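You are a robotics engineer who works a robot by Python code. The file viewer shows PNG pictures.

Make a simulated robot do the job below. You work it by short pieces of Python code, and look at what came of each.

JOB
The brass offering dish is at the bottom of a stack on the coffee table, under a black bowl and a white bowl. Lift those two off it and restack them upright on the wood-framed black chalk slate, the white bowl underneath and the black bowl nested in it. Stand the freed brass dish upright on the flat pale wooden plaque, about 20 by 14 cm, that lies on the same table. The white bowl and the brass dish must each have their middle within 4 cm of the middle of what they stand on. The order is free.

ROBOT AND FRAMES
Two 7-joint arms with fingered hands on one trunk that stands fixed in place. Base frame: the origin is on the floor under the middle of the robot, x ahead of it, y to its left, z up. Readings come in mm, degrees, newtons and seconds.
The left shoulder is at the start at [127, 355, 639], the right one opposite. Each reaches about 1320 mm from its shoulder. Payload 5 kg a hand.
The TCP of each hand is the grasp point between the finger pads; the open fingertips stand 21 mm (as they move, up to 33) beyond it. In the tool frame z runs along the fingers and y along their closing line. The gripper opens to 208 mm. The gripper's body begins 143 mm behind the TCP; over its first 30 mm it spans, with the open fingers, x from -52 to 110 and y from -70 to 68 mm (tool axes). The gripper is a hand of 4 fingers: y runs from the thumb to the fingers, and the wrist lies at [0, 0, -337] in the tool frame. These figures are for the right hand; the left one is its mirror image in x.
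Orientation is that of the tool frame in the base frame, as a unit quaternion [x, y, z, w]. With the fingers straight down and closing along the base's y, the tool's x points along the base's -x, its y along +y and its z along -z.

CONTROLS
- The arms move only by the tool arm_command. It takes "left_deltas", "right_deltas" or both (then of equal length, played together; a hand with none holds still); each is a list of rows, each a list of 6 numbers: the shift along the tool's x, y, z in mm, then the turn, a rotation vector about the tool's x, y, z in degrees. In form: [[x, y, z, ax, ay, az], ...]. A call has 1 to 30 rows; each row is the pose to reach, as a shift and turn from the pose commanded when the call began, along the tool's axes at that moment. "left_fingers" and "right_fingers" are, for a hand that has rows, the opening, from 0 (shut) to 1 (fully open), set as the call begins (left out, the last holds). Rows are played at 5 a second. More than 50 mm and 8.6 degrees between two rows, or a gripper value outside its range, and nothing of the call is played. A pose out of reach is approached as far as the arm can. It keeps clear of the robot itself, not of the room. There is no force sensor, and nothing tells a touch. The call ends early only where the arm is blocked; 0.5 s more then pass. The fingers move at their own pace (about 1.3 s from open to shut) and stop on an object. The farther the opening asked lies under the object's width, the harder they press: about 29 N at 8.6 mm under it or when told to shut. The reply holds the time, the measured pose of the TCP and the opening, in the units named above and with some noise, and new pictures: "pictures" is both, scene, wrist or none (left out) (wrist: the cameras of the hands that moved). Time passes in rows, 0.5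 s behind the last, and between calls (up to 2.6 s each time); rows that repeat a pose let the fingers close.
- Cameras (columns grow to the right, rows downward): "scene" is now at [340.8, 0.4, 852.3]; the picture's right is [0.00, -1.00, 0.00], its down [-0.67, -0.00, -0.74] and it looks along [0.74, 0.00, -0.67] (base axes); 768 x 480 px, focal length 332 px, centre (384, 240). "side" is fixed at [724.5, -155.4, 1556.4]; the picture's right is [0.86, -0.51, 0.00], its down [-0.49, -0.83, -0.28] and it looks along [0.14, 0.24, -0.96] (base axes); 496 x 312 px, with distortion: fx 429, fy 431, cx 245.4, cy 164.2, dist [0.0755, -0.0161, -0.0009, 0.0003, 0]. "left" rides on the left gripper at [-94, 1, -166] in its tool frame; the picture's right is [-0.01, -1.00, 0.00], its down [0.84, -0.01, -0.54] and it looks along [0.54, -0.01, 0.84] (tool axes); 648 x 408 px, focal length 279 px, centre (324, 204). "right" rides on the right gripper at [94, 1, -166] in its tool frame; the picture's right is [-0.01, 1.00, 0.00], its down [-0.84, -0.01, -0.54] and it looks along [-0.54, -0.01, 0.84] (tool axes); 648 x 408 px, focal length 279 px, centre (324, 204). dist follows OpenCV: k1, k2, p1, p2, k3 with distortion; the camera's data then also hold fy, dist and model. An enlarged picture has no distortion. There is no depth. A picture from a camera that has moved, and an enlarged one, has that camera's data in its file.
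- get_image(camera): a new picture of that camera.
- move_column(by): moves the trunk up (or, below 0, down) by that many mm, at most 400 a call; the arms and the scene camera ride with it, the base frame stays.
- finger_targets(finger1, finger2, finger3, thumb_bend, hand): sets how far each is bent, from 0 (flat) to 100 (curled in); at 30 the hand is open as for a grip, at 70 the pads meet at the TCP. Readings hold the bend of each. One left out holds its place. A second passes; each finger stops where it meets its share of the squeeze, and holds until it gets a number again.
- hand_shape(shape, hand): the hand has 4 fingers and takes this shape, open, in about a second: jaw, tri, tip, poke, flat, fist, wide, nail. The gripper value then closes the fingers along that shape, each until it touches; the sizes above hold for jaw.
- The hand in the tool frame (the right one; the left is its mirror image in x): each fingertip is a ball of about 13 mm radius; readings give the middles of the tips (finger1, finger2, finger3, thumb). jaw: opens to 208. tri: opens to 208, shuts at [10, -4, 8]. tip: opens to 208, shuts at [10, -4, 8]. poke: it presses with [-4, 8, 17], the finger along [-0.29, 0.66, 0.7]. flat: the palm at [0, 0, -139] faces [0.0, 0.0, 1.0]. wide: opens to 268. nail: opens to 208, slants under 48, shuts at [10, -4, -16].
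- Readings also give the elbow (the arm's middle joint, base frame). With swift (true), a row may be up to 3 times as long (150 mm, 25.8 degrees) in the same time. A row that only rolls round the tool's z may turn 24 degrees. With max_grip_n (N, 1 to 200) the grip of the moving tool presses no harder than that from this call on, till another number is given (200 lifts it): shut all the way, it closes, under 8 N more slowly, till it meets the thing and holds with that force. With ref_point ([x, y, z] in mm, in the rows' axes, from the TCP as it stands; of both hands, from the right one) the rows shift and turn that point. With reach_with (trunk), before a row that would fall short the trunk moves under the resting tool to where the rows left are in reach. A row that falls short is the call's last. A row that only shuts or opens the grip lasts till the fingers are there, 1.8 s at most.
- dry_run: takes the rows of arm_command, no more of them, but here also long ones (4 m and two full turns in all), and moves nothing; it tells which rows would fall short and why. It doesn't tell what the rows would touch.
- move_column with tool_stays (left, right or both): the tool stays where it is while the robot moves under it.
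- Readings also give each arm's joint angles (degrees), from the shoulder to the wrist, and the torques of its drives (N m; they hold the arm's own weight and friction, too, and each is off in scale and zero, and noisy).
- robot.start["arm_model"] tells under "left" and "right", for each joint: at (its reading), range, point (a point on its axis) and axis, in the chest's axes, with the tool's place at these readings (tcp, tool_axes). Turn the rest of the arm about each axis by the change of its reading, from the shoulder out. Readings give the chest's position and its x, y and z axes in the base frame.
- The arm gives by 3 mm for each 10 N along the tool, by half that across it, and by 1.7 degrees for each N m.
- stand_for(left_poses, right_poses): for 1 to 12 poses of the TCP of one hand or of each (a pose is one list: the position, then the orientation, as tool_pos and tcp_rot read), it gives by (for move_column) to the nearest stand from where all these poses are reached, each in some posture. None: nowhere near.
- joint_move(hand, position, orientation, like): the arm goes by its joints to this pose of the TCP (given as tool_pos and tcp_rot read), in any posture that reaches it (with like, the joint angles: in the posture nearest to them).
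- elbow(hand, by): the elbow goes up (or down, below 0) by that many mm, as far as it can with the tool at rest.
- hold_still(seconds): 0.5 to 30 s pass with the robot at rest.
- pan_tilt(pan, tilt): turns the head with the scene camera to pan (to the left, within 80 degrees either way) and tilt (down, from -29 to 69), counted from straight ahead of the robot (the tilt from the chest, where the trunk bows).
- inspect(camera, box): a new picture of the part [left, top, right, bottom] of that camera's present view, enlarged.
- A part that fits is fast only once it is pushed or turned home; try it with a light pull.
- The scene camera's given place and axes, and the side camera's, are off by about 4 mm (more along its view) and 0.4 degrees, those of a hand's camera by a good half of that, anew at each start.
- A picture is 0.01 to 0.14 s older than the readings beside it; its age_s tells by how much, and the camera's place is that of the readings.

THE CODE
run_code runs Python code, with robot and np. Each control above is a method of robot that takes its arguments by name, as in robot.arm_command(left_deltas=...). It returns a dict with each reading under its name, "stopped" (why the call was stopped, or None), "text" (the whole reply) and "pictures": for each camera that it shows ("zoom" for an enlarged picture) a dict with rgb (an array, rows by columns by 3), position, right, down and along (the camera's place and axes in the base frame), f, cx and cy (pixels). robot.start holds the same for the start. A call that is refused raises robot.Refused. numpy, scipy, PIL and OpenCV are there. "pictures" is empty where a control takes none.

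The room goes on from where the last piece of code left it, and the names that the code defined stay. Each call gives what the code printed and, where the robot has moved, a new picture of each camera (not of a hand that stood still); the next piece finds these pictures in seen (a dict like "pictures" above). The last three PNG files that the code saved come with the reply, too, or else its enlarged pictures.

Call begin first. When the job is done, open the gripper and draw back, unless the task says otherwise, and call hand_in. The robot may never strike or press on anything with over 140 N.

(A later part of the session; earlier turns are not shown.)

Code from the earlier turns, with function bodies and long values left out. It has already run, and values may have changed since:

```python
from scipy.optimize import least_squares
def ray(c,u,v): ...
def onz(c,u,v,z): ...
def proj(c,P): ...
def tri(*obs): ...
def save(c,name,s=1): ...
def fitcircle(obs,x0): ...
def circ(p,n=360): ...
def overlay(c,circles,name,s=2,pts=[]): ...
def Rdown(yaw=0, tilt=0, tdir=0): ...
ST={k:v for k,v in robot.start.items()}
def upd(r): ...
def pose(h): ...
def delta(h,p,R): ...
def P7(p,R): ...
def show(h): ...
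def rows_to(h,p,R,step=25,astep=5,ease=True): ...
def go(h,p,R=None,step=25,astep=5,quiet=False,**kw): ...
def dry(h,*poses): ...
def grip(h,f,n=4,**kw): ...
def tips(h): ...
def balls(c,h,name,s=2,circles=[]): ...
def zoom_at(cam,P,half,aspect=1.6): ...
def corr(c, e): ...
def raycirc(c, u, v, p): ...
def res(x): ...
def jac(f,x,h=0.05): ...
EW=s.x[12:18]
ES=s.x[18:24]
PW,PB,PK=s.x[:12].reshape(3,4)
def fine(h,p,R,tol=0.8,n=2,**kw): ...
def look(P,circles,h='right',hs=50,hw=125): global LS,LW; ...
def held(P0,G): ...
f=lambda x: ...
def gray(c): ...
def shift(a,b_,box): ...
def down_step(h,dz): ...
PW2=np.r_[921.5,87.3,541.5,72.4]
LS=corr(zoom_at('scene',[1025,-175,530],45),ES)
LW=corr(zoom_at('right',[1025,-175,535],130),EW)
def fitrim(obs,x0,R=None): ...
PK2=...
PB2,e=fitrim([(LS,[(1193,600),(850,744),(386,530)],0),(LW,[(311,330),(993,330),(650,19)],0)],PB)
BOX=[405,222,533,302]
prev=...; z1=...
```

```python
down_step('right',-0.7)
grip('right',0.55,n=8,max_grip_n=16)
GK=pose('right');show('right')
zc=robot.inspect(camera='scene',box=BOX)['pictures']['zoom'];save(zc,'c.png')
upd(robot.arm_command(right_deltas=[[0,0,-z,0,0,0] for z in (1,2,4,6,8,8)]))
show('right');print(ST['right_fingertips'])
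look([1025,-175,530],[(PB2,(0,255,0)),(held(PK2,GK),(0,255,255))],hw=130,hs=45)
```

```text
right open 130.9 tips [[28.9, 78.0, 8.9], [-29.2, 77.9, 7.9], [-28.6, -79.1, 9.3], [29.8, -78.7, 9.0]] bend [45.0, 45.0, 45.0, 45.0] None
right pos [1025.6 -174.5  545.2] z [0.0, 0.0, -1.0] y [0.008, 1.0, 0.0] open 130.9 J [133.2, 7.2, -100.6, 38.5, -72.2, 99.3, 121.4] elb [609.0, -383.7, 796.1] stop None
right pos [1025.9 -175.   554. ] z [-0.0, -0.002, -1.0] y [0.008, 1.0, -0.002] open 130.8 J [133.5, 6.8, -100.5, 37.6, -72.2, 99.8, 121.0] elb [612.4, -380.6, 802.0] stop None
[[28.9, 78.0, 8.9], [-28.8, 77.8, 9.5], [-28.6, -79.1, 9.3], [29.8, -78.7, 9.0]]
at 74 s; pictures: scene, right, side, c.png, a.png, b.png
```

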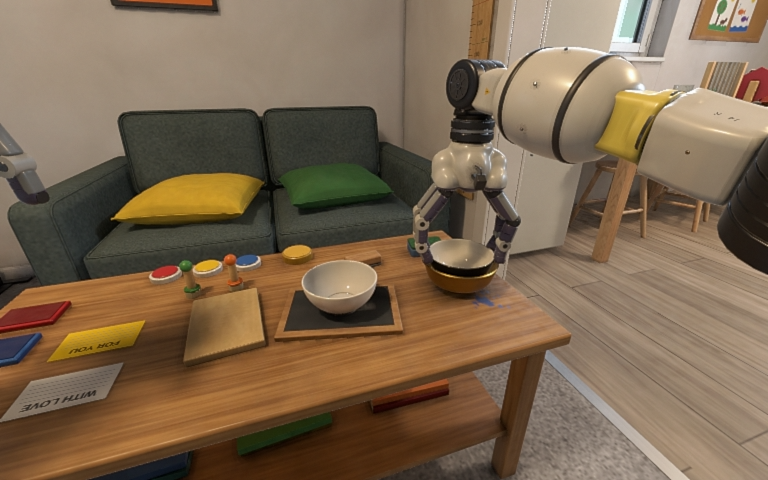

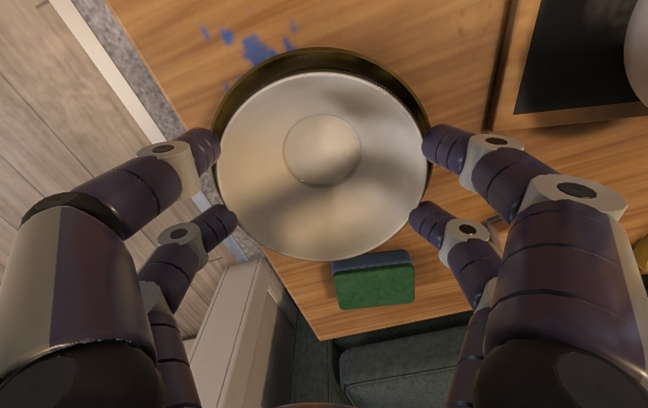

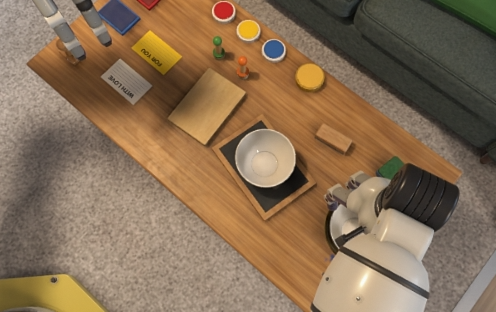

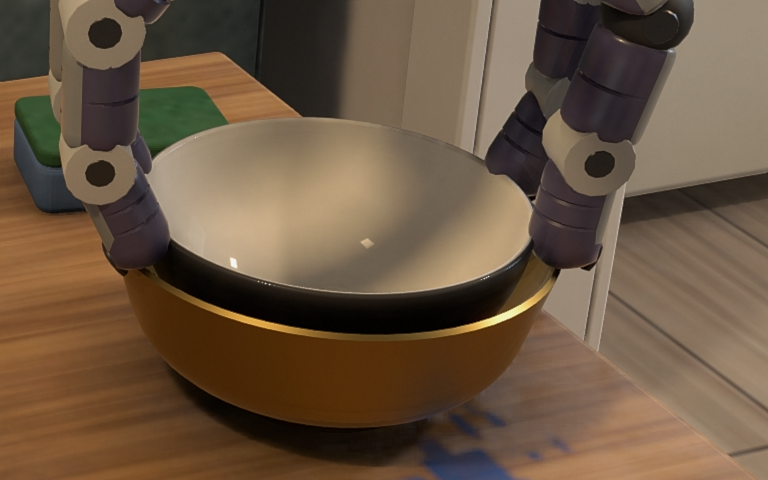

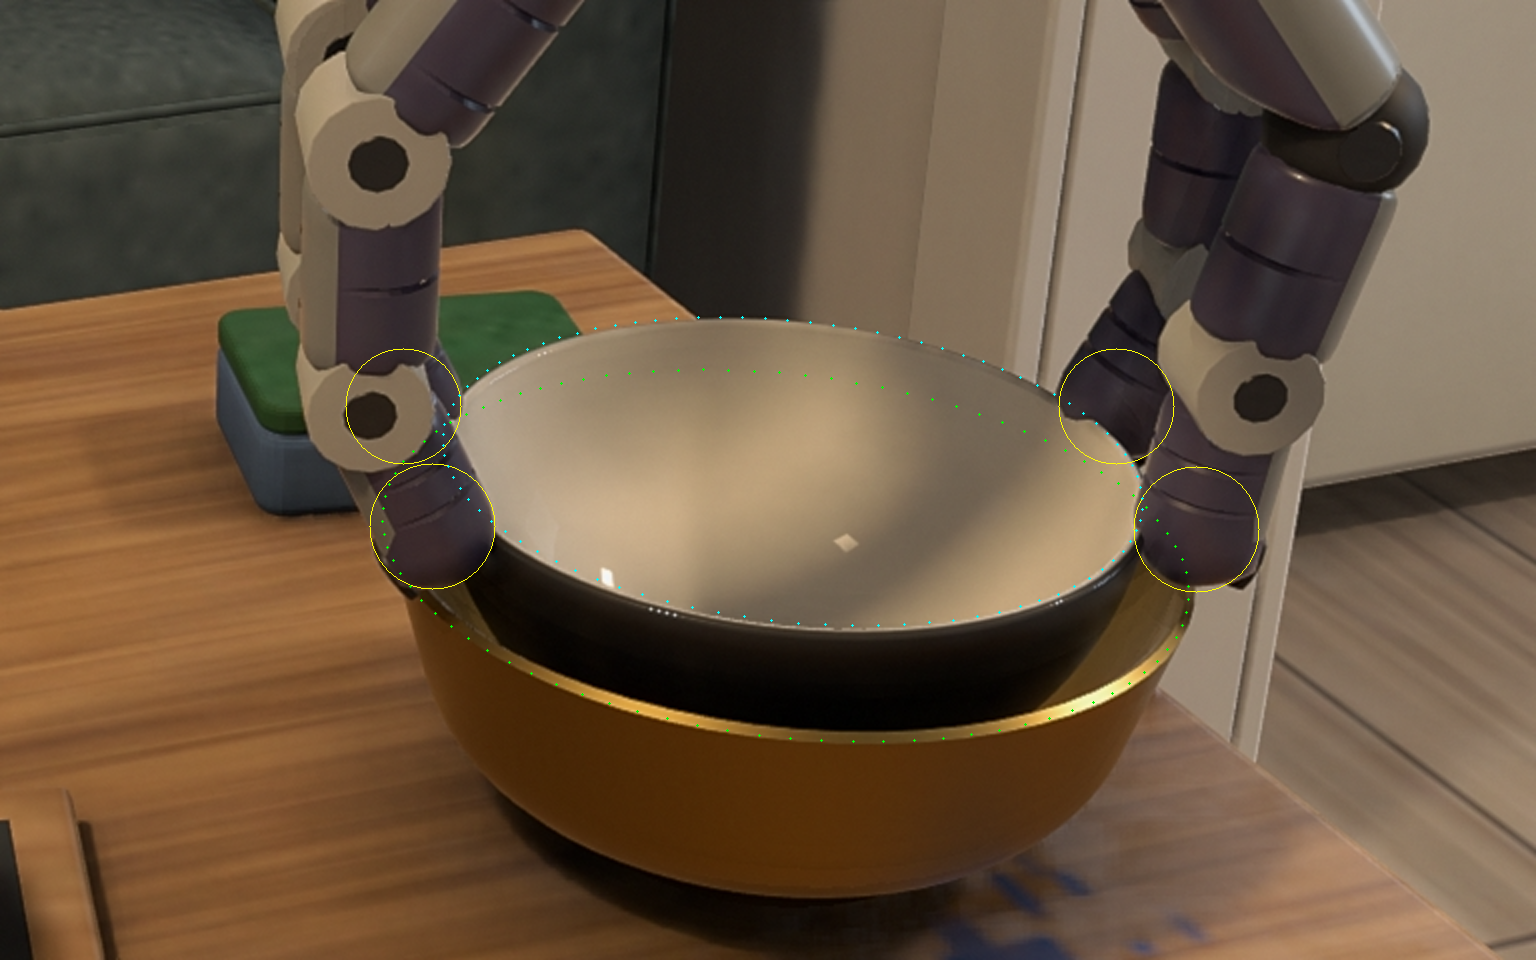

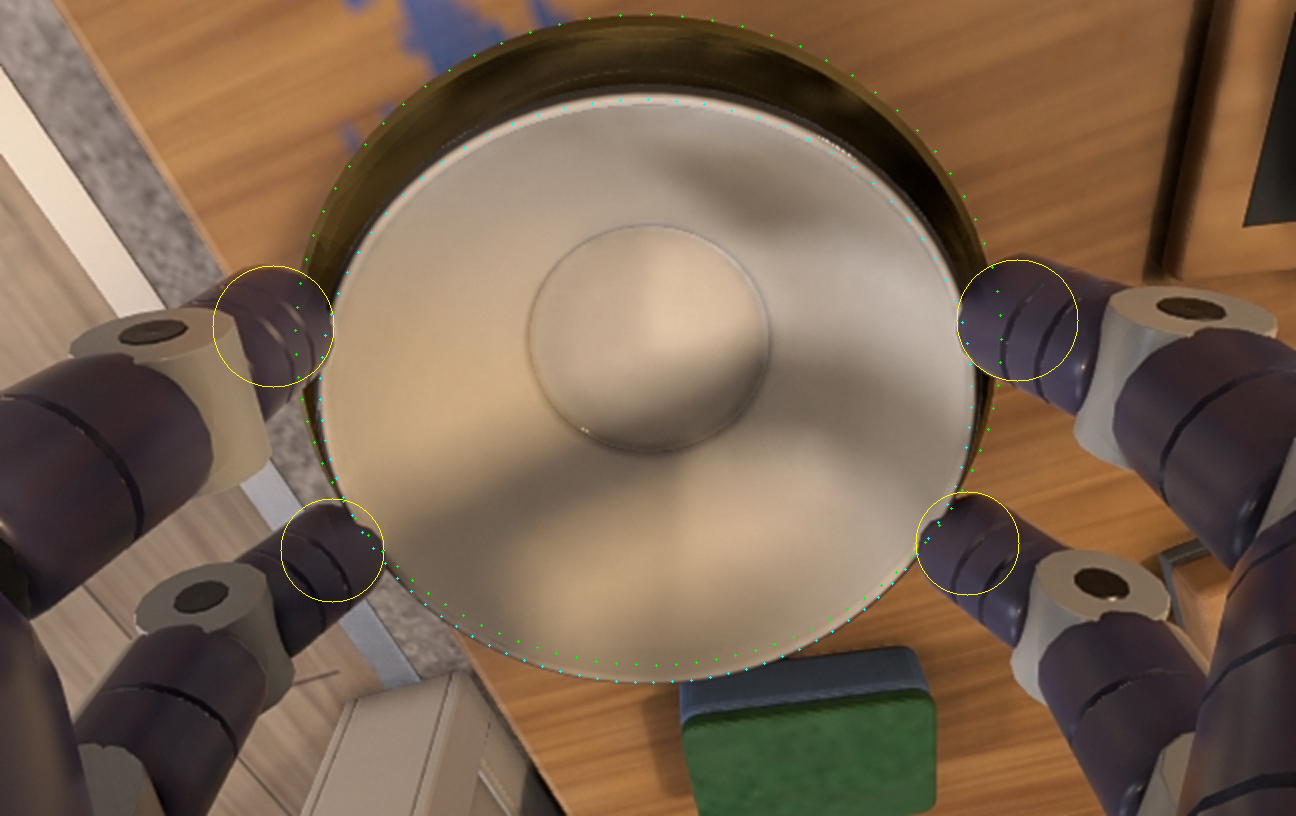

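```python
WB=[200,55,450,275]
def wz(): return robot.inspect(camera='right',box=WB)['pictures']['zoom']
k0=wz();s0=robot.inspect(camera='scene',box=BOX)['pictures']['zoom']
upd(robot.hold_still(seconds=8))
k1=wz();s1=robot.inspect(camera='scene',box=BOX)['pictures']['zoom']
print('creep wrist',shift(k0,k1,[230,90,420,270]),'scene',shift(s0,s1,[250,240,450,300]),ST['right_opening'])
# foot is 74 below TCP; white rim top 543.5 -> TCP >= 628 while crossing it
for t in (0,3,5,7):
    print(t,dry('right',([1025,-175,618],Rdown()),([975,-70,634],Rdown()),([921.5,87,632],Rdown(0,t,35)),([921.5,87,610],Rdown(0,t/2,35)),([921.5,87,575],Rdown()))[:130])
```

```text
creep wrist [ 0.   -0.03] scene [-2.15 -0.36] 130.8
0 right hand would fall short: row 3 (row 3: the arm would meet the robot's body; short by 14.0 mm and 0.0 degrees; another posture 
3 every row is in reach
5 every row is in reach
7 every row is in reach
at 82 s; pictures: scene, side, 176_zoom.png, 178_zoom.png, 179_zoom.png
```

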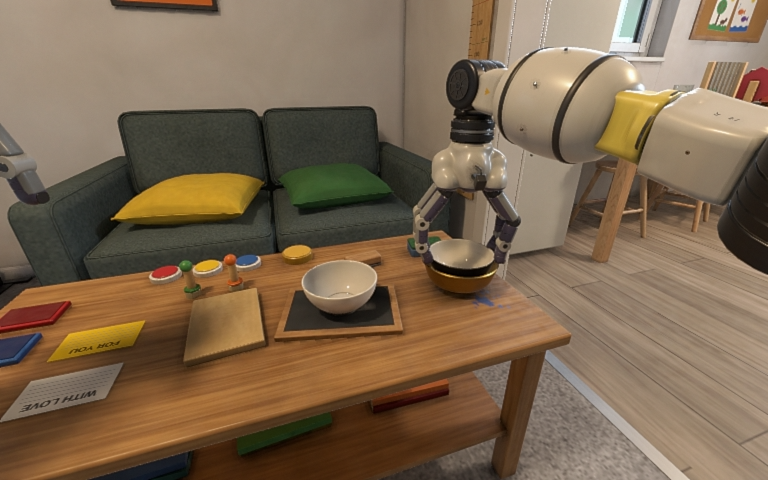

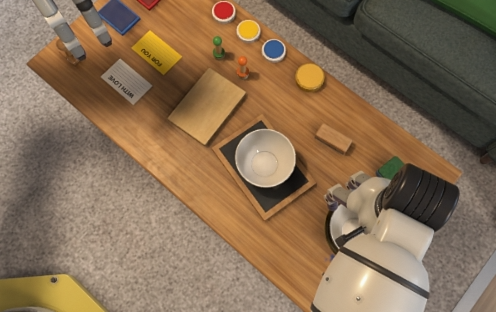

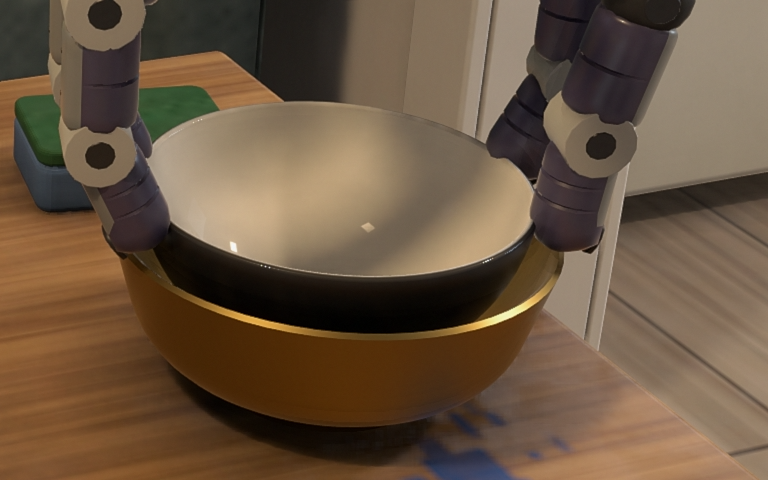

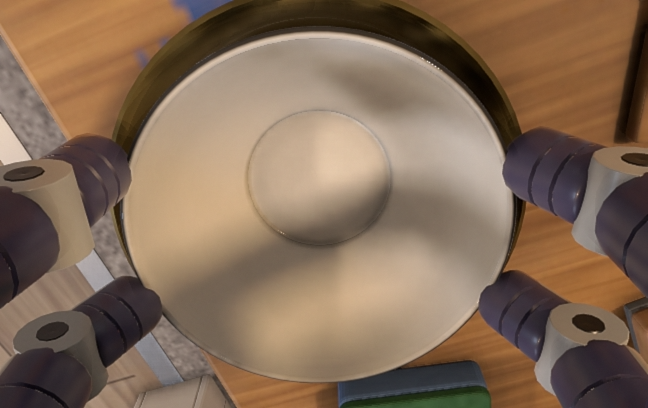

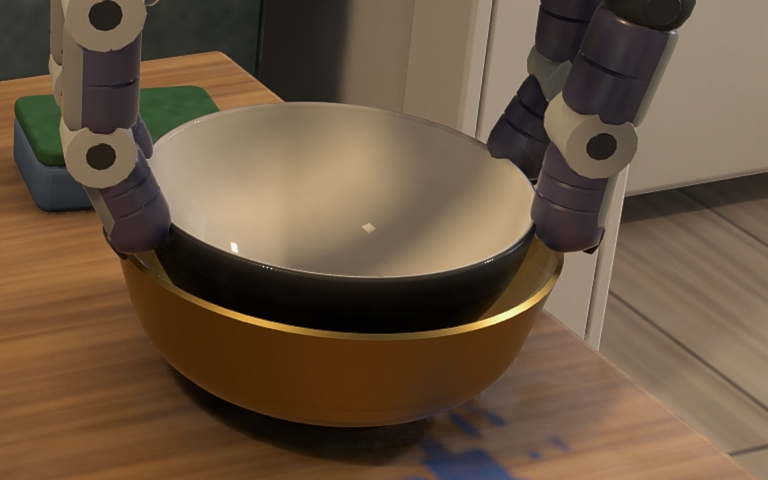

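```python
go('right',[1025,-175,616],Rdown(),step=7)
k1=wz();sh=shift(k0,k1,[230,90,420,270]);print('slip',sh,ST['right_opening'])
if np.abs(sh).max()<2 and abs(ST['right_opening']-130.8)<2:
    go('right',[980,-80,634],Rdown(0,2,35),step=12)
    k1=wz();print('slip',shift(k0,k1,[230,90,420,270]),ST['right_opening'])
    go('right',[919,85.5,632],Rdown(0,5,35),step=12)
    k1=wz();print('slip',shift(k0,k1,[230,90,420,270]),ST['right_opening'])
    look([921,89,560],[(PW2,(255,0,0))],hw=150,hs=65)
```

```text
right pos [1024.2 -175.3  617.2] z [-0.002, -0.0, -1.0] y [-0.004, 1.0, 0.0] open 130.9 J [136.3, 2.8, -99.8, 28.6, -72.0, 104.7, 116.1] elb [602.5, -343.0, 824.0] stop None
slip [ 0.24 -0.13] 130.9
right pos [979.7 -81.  632.8] z [0.022, 0.02, -1.0] y [-0.0, 1.0, 0.02] open 130.8 J [138.5, 2.5, -97.6, 39.9, -69.7, 102.1, 128.3] elb [596.6, -339.2, 842.5] stop None
slip [0.55 0.02] 130.8
right pos [918.9  87.1 632.8] z [0.082, 0.05, -0.995] y [-0.008, 0.999, 0.05] open 130.8 J [139.6, -5.6, -95.6, 44.9, -68.5, 96.7, 141.2] elb [582.2, -270.6, 857.5] stop None
slip [ 0.56 -0.17] 130.8
at 92 s; pictures: scene, right, side, a.png, b.png
```

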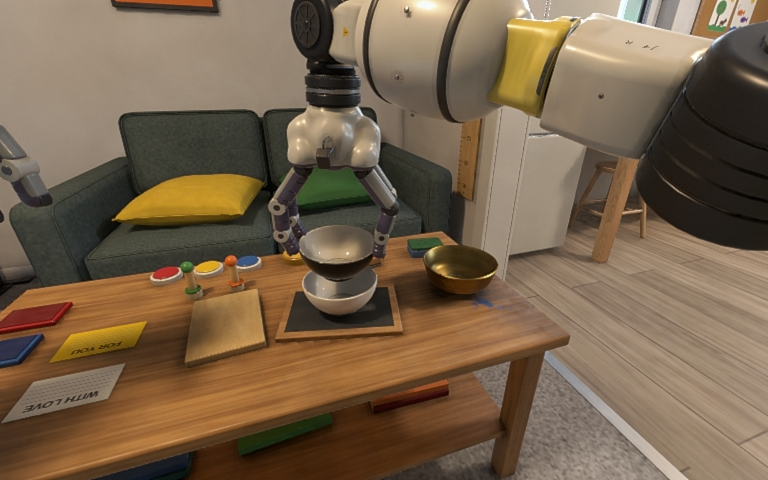

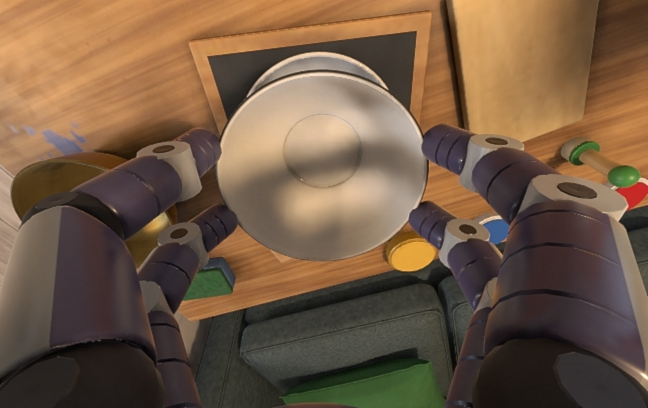

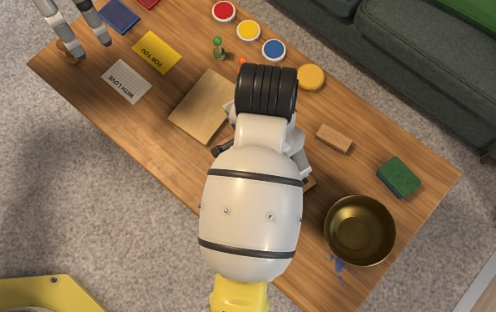

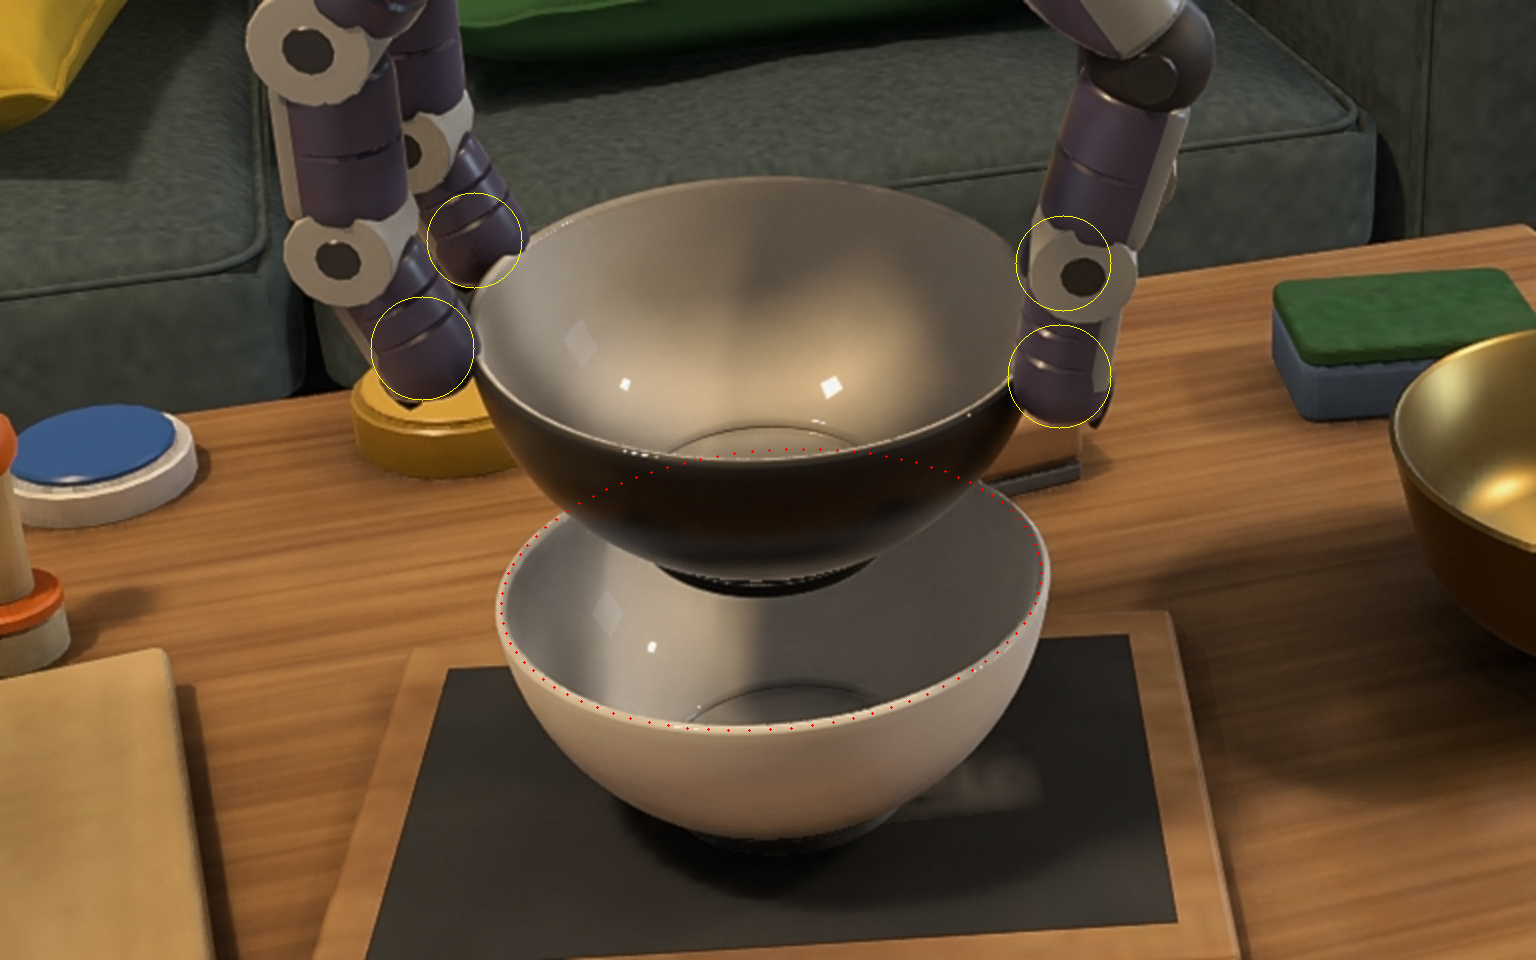

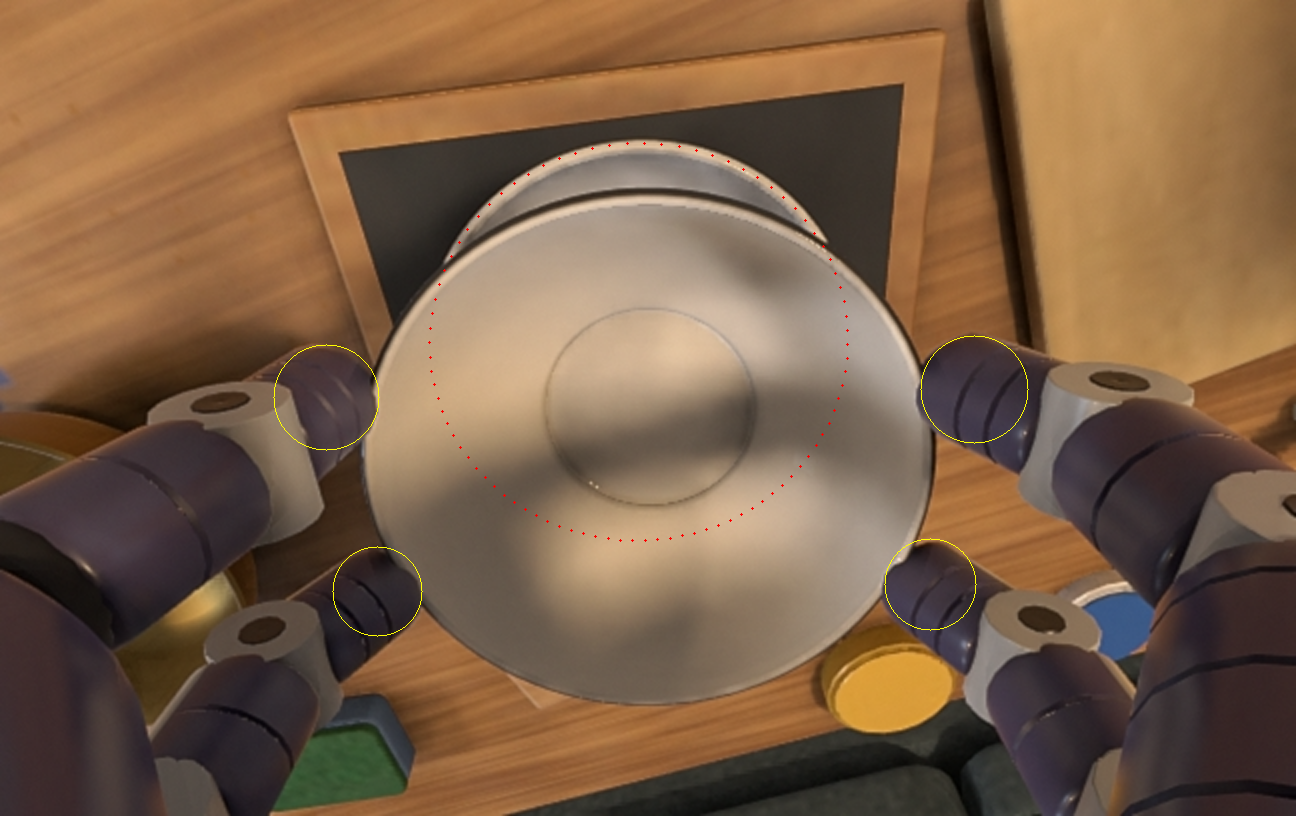

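```python
go('right',[920.5,86.5,610],Rdown(0,2.5,35),step=6,astep=1)
go('right',[921.3,87.3,586],Rdown(),step=6,astep=1)
upd(robot.hold_still(seconds=0.5));show('right')
k1=wz();print('slip',shift(k0,k1,[230,90,420,270]),ST['right_opening'])
look([921,89,540],[(PW2,(255,0,0)),(held(PK2,GK),(0,255,255))],hw=140,hs=55)
```

```text
right pos [920.6  86.2 609.3] z [0.032, 0.026, -0.999] y [0.002, 1.0, 0.026] open 130.8 J [137.8, -8.2, -96.4, 40.0, -68.2, 99.2, 139.2] elb [585.2, -248.0, 840.5] stop None
right pos [919.7  86.6 586.5] z [0.006, 0.002, -1.0] y [0.002, 1.0, 0.002] open 130.8 J [136.2, -9.6, -97.2, 38.0, -68.5, 100.0, 138.3] elb [584.4, -234.4, 826.1] stop None
right pos [922.2  87.2 585.7] z [0.006, 0.002, -1.0] y [0.002, 1.0, 0.002] open 130.8 J [136.2, -9.7, -97.2, 37.9, -68.5, 100.0, 138.2] elb [586.4, -233.0, 826.9] stop None
slip [0.51 0.1 ] 130.8
at 96 s; pictures: scene, right, side, a.png, b.png
```

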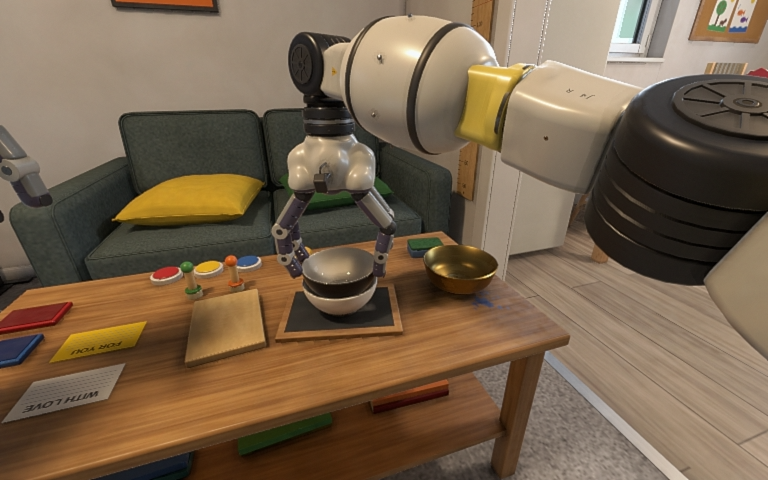

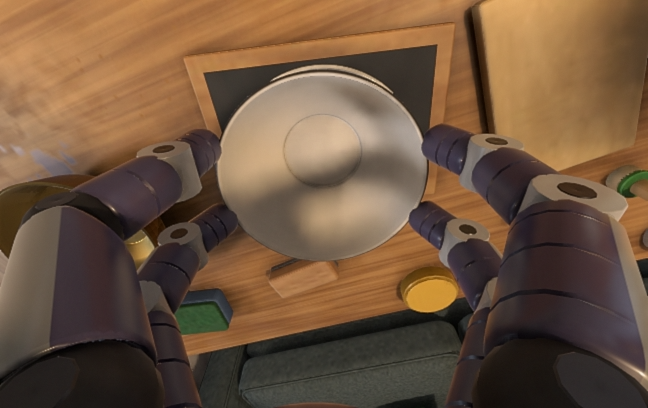

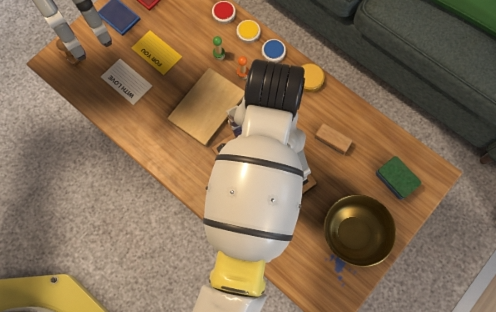

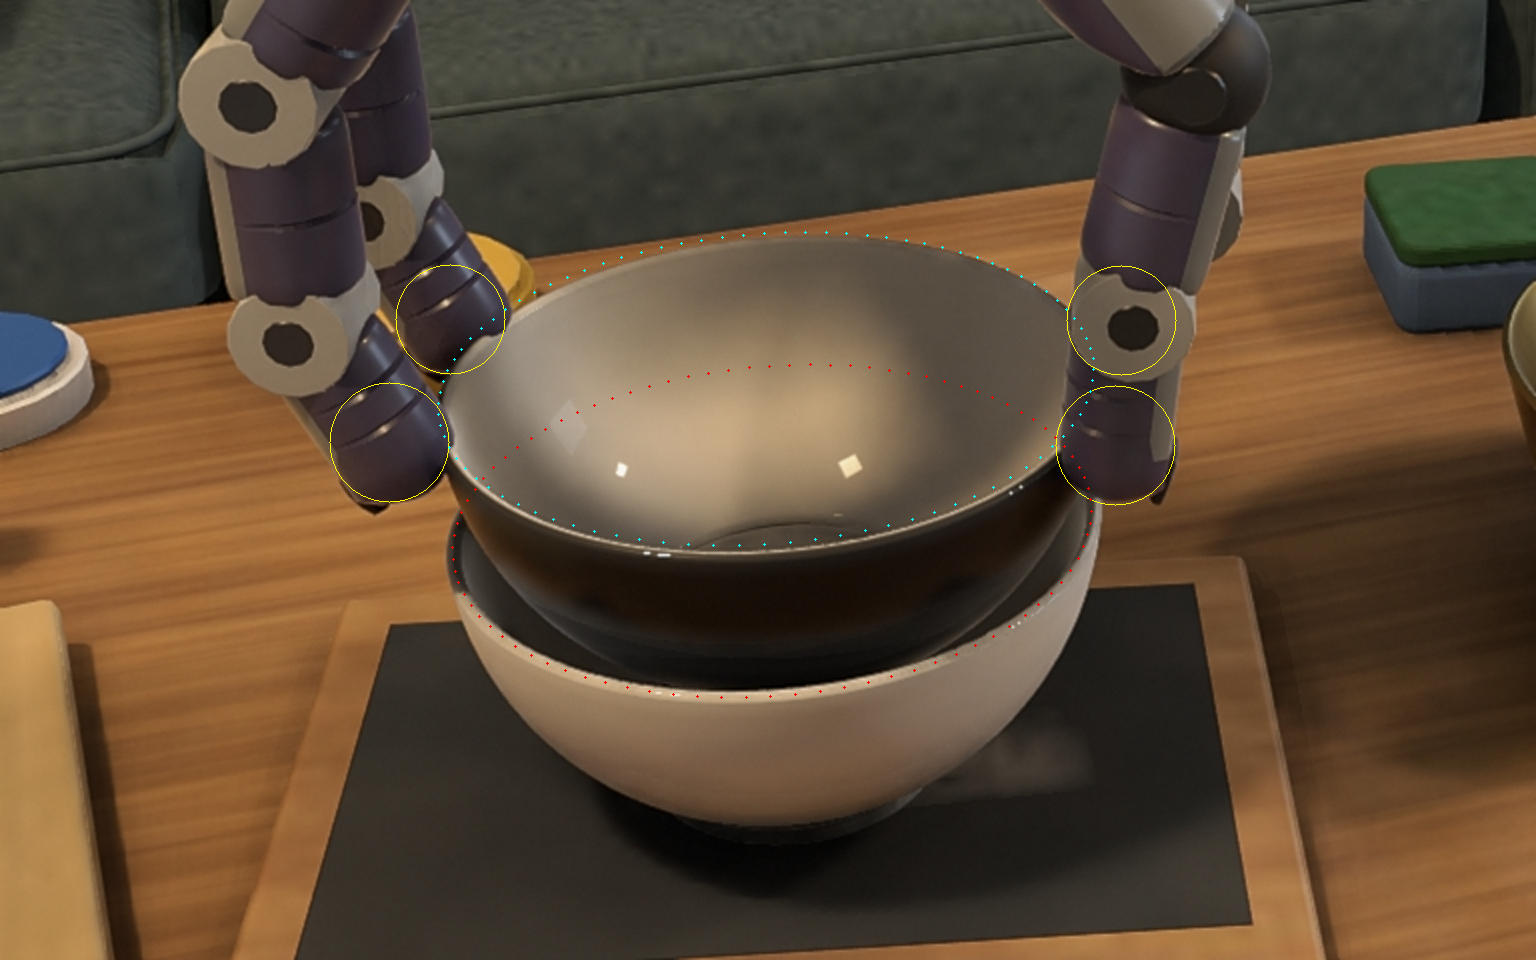

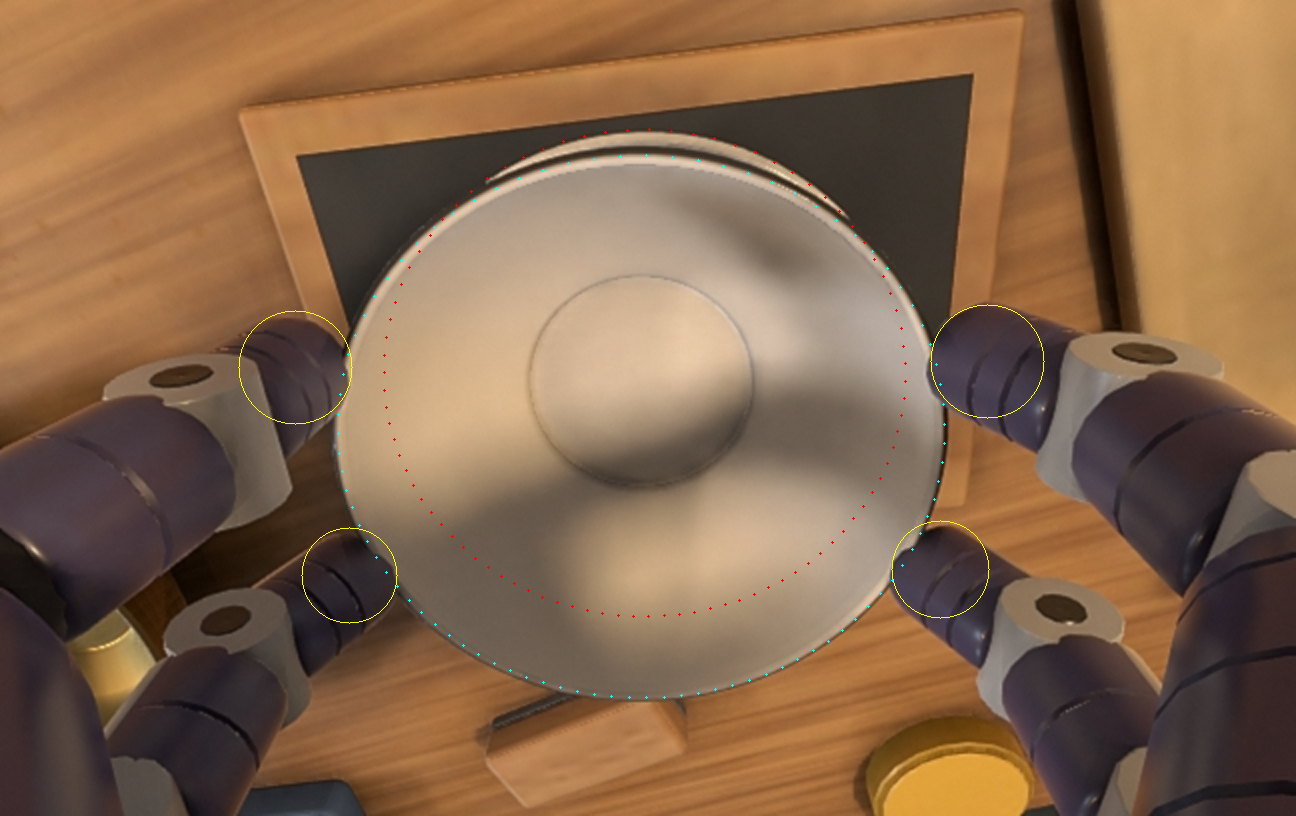

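```python
upd(robot.arm_command(right_deltas=[[-0.8*t,0.6*t,6*t,0,0,0] for t in(0.33,0.66,1,1)]))
BOX2=[276,235,404,315]
prev=robot.inspect(camera='scene',box=BOX2)['pictures']['zoom']
print(ST['right_tool_pos'],ST['right_joint torques'][:4])
for i in range(7):
    down_step('right',1.5)
    z1=robot.inspect(camera='scene',box=BOX2)['pictures']['zoom']
    sF=shift(prev,z1,[20,60,170,250]);sB=shift(prev,z1,[270,230,480,310]);k1=wz()
    print(ST['right_tool_pos'],ST['right_joint torques'][:4],sF,sB,'px/mm',z1['f']/670,ST['right_opening'],shift(k0,k1,[230,90,420,270]));prev=z1
    if sF[1]<1.5: break
look([921,89,540],[(PW2,(255,0,0)),(held(PK2,GK),(0,255,255))],hw=140,hs=55)
```

```text
[922.0, 86.5, 579.5] [71.27, 8.8, 11.6, -11.23]
[922.2, 88.2, 578.6] [71.86, 8.02, 10.68, -11.64] [-0.2   3.95] [-0.9   3.33] px/mm 2.973582089552239 130.8 [0.53 0.12]
[922.7, 87.4, 575.7] [72.25, 8.03, 10.87, -11.6] [0.15 3.8 ] [-0.24  3.67] px/mm 2.973582089552239 130.8 [0.47 0.09]
[922.3, 87.7, 574.7] [74.44, 7.56, 10.65, -12.38] [0.43 3.91] [0.04 3.27] px/mm 2.973582089552239 130.8 [0.53 0.09]
[922.3, 87.9, 573.5] [71.02, 9.47, 9.22, -10.21] [-2.29  5.23] [-1.46  4.48] px/mm 2.973582089552239 130.8 [ 0.37 -0.02]
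[922.2, 87.8, 573.5] [67.01, 6.61, 11.56, -11.15] [0.35 0.96] [0.46 0.73] px/mm 2.973582089552239 130.8 [ 0.58 -0.15]
at 100 s; pictures: scene, right, side, a.png, b.png
```

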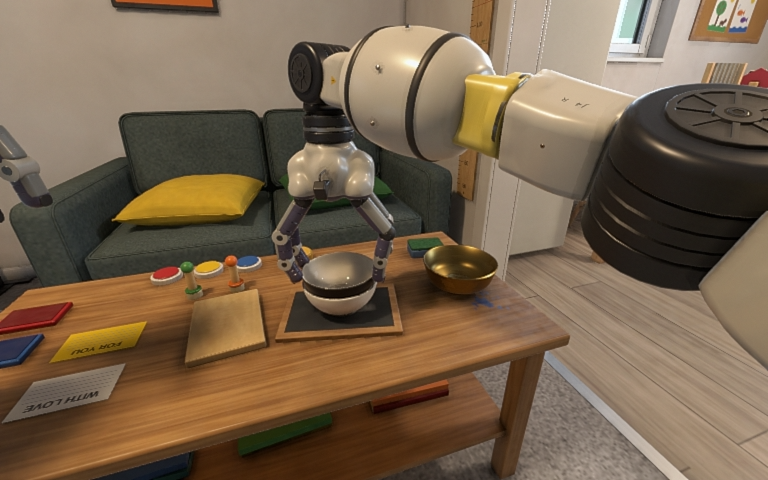

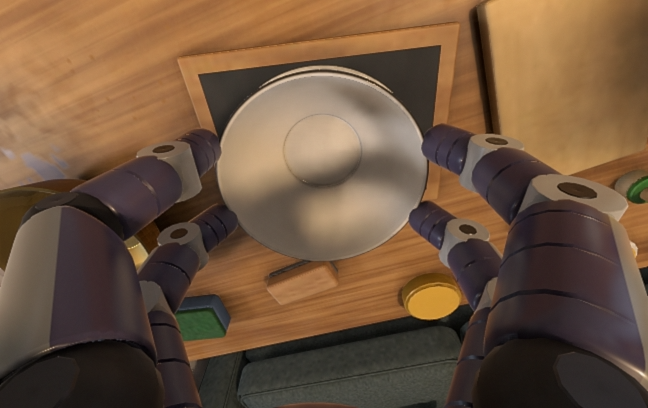

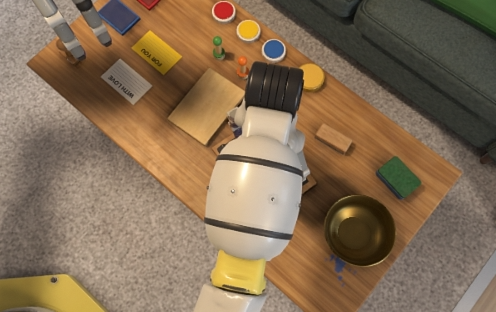

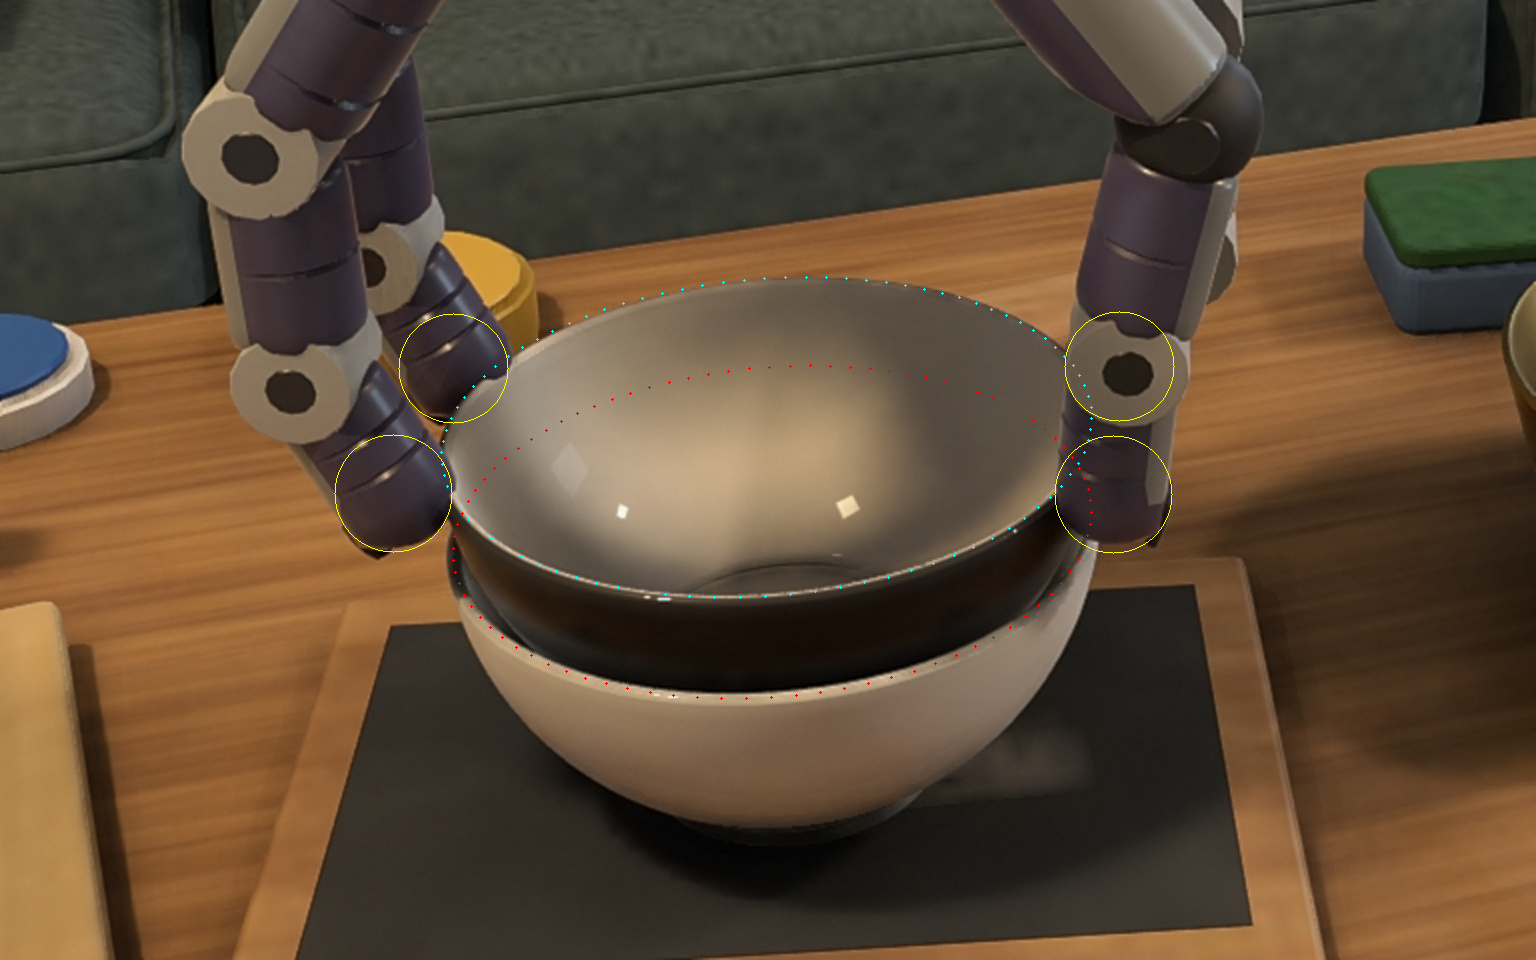

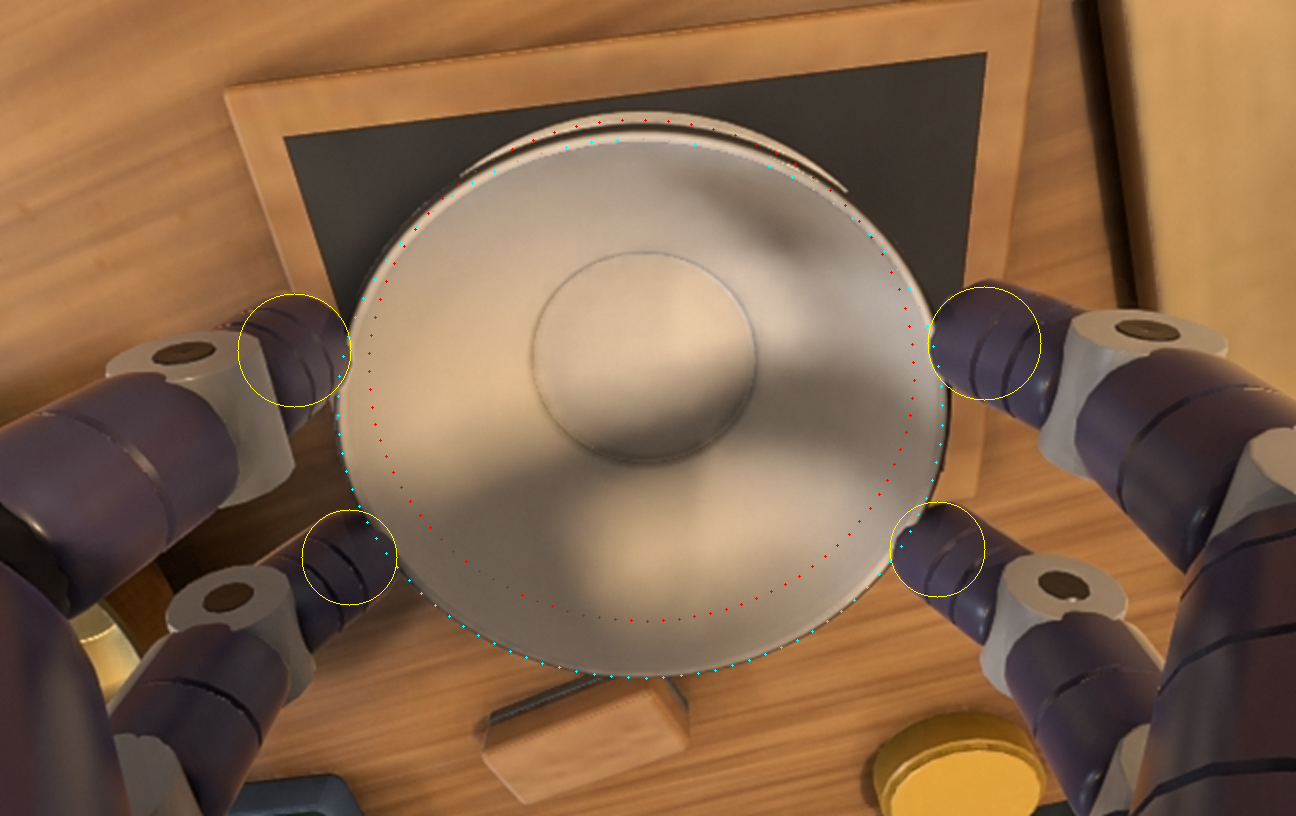

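```python
down_step('right',-1)
grip('right',0.69,n=4)
grip('right',0.85,n=4)
go('right',[917,84,612],Rdown(0,2,35),step=10)
upd(robot.hold_still(seconds=0.5))
PK3=np.r_[922,87.5,566,72.4]
look([921,89,540],[(PW2,(255,0,0)),(PK3,(0,255,255))],hw=140,hs=55)
go('right',[960,-20,625],Rdown(),step=20)
go('right',[1025,-175.3,595],Rdown(),step=25,right_fingers=0.95)
for yaw in (0,-30,-45):
  for p in ([870,-140],[860,-130]):
    print(yaw,p,dry('left',([800,87,670],Rdown(yaw)),([p[0]-30,p[1]+20,620],Rdown(yaw)),([*p,575],Rdown(yaw)),([*p,520],Rdown(yaw)))[:140])
```

```text
right open 143.6 tips [[29.0, 83.5, 9.6], [-29.4, 85.0, 9.3], [-29.1, -84.4, 8.4], [29.6, -85.2, 9.2]] bend [42.0, 42.0, 42.0, 43.0] None
right open 171.1 tips [[28.8, 101.1, 8.1], [-29.2, 100.9, 8.5], [-29.0, -100.5, 8.3], [29.9, -100.5, 7.8]] bend [36.0, 36.0, 36.0, 38.0] None
right pos [915.6  85.4 611.7] z [0.024, 0.018, -1.0] y [0.002, 1.0, 0.018] open 171.1 J [137.9, -8.2, -96.1, 40.1, -68.1, 99.9, 139.4] elb [584.0, -249.3, 840.6] stop None
right pos [961.2 -22.5 625.6] z [0.004, 0.002, -1.0] y [-0.002, 1.0, 0.002] open 171.1 J [137.5, -3.0, -97.2, 36.7, -69.6, 103.2, 130.6] elb [591.1, -291.9, 839.0] stop None
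right pos [1025.1 -174.9  596. ] z [-0.006, -0.002, -1.0] y [0.002, 1.0, -0.002] open 197.3 J [134.5, 4.0, -99.2, 31.2, -73.0, 103.3, 117.7] elb [606.3, -355.0, 816.7] stop None
0 [870, -140] left hand would fall short: row 3, 4 (row 3: the arm would meet the other arm; short by 23.0 mm and 0.0 degrees; the last pose is in reach w
0 [860, -130] every row is in reach
-30 [870, -140] left hand would fall short: row 3, 4 (row 3: the arm would meet the other arm; short by 23.0 mm and 0.0 degrees; the last pose is in reach w
-30 [860, -130] every row is in reach
-45 [870, -140] left hand would fall short: row 3, 4 (row 3: the arm would meet the other arm; short by 23.0 mm and 0.0 degrees; the last pose is in reach w
-45 [860, -130] every row is in reach
at 115 s; pictures: scene, right, side, a.png, b.png
```

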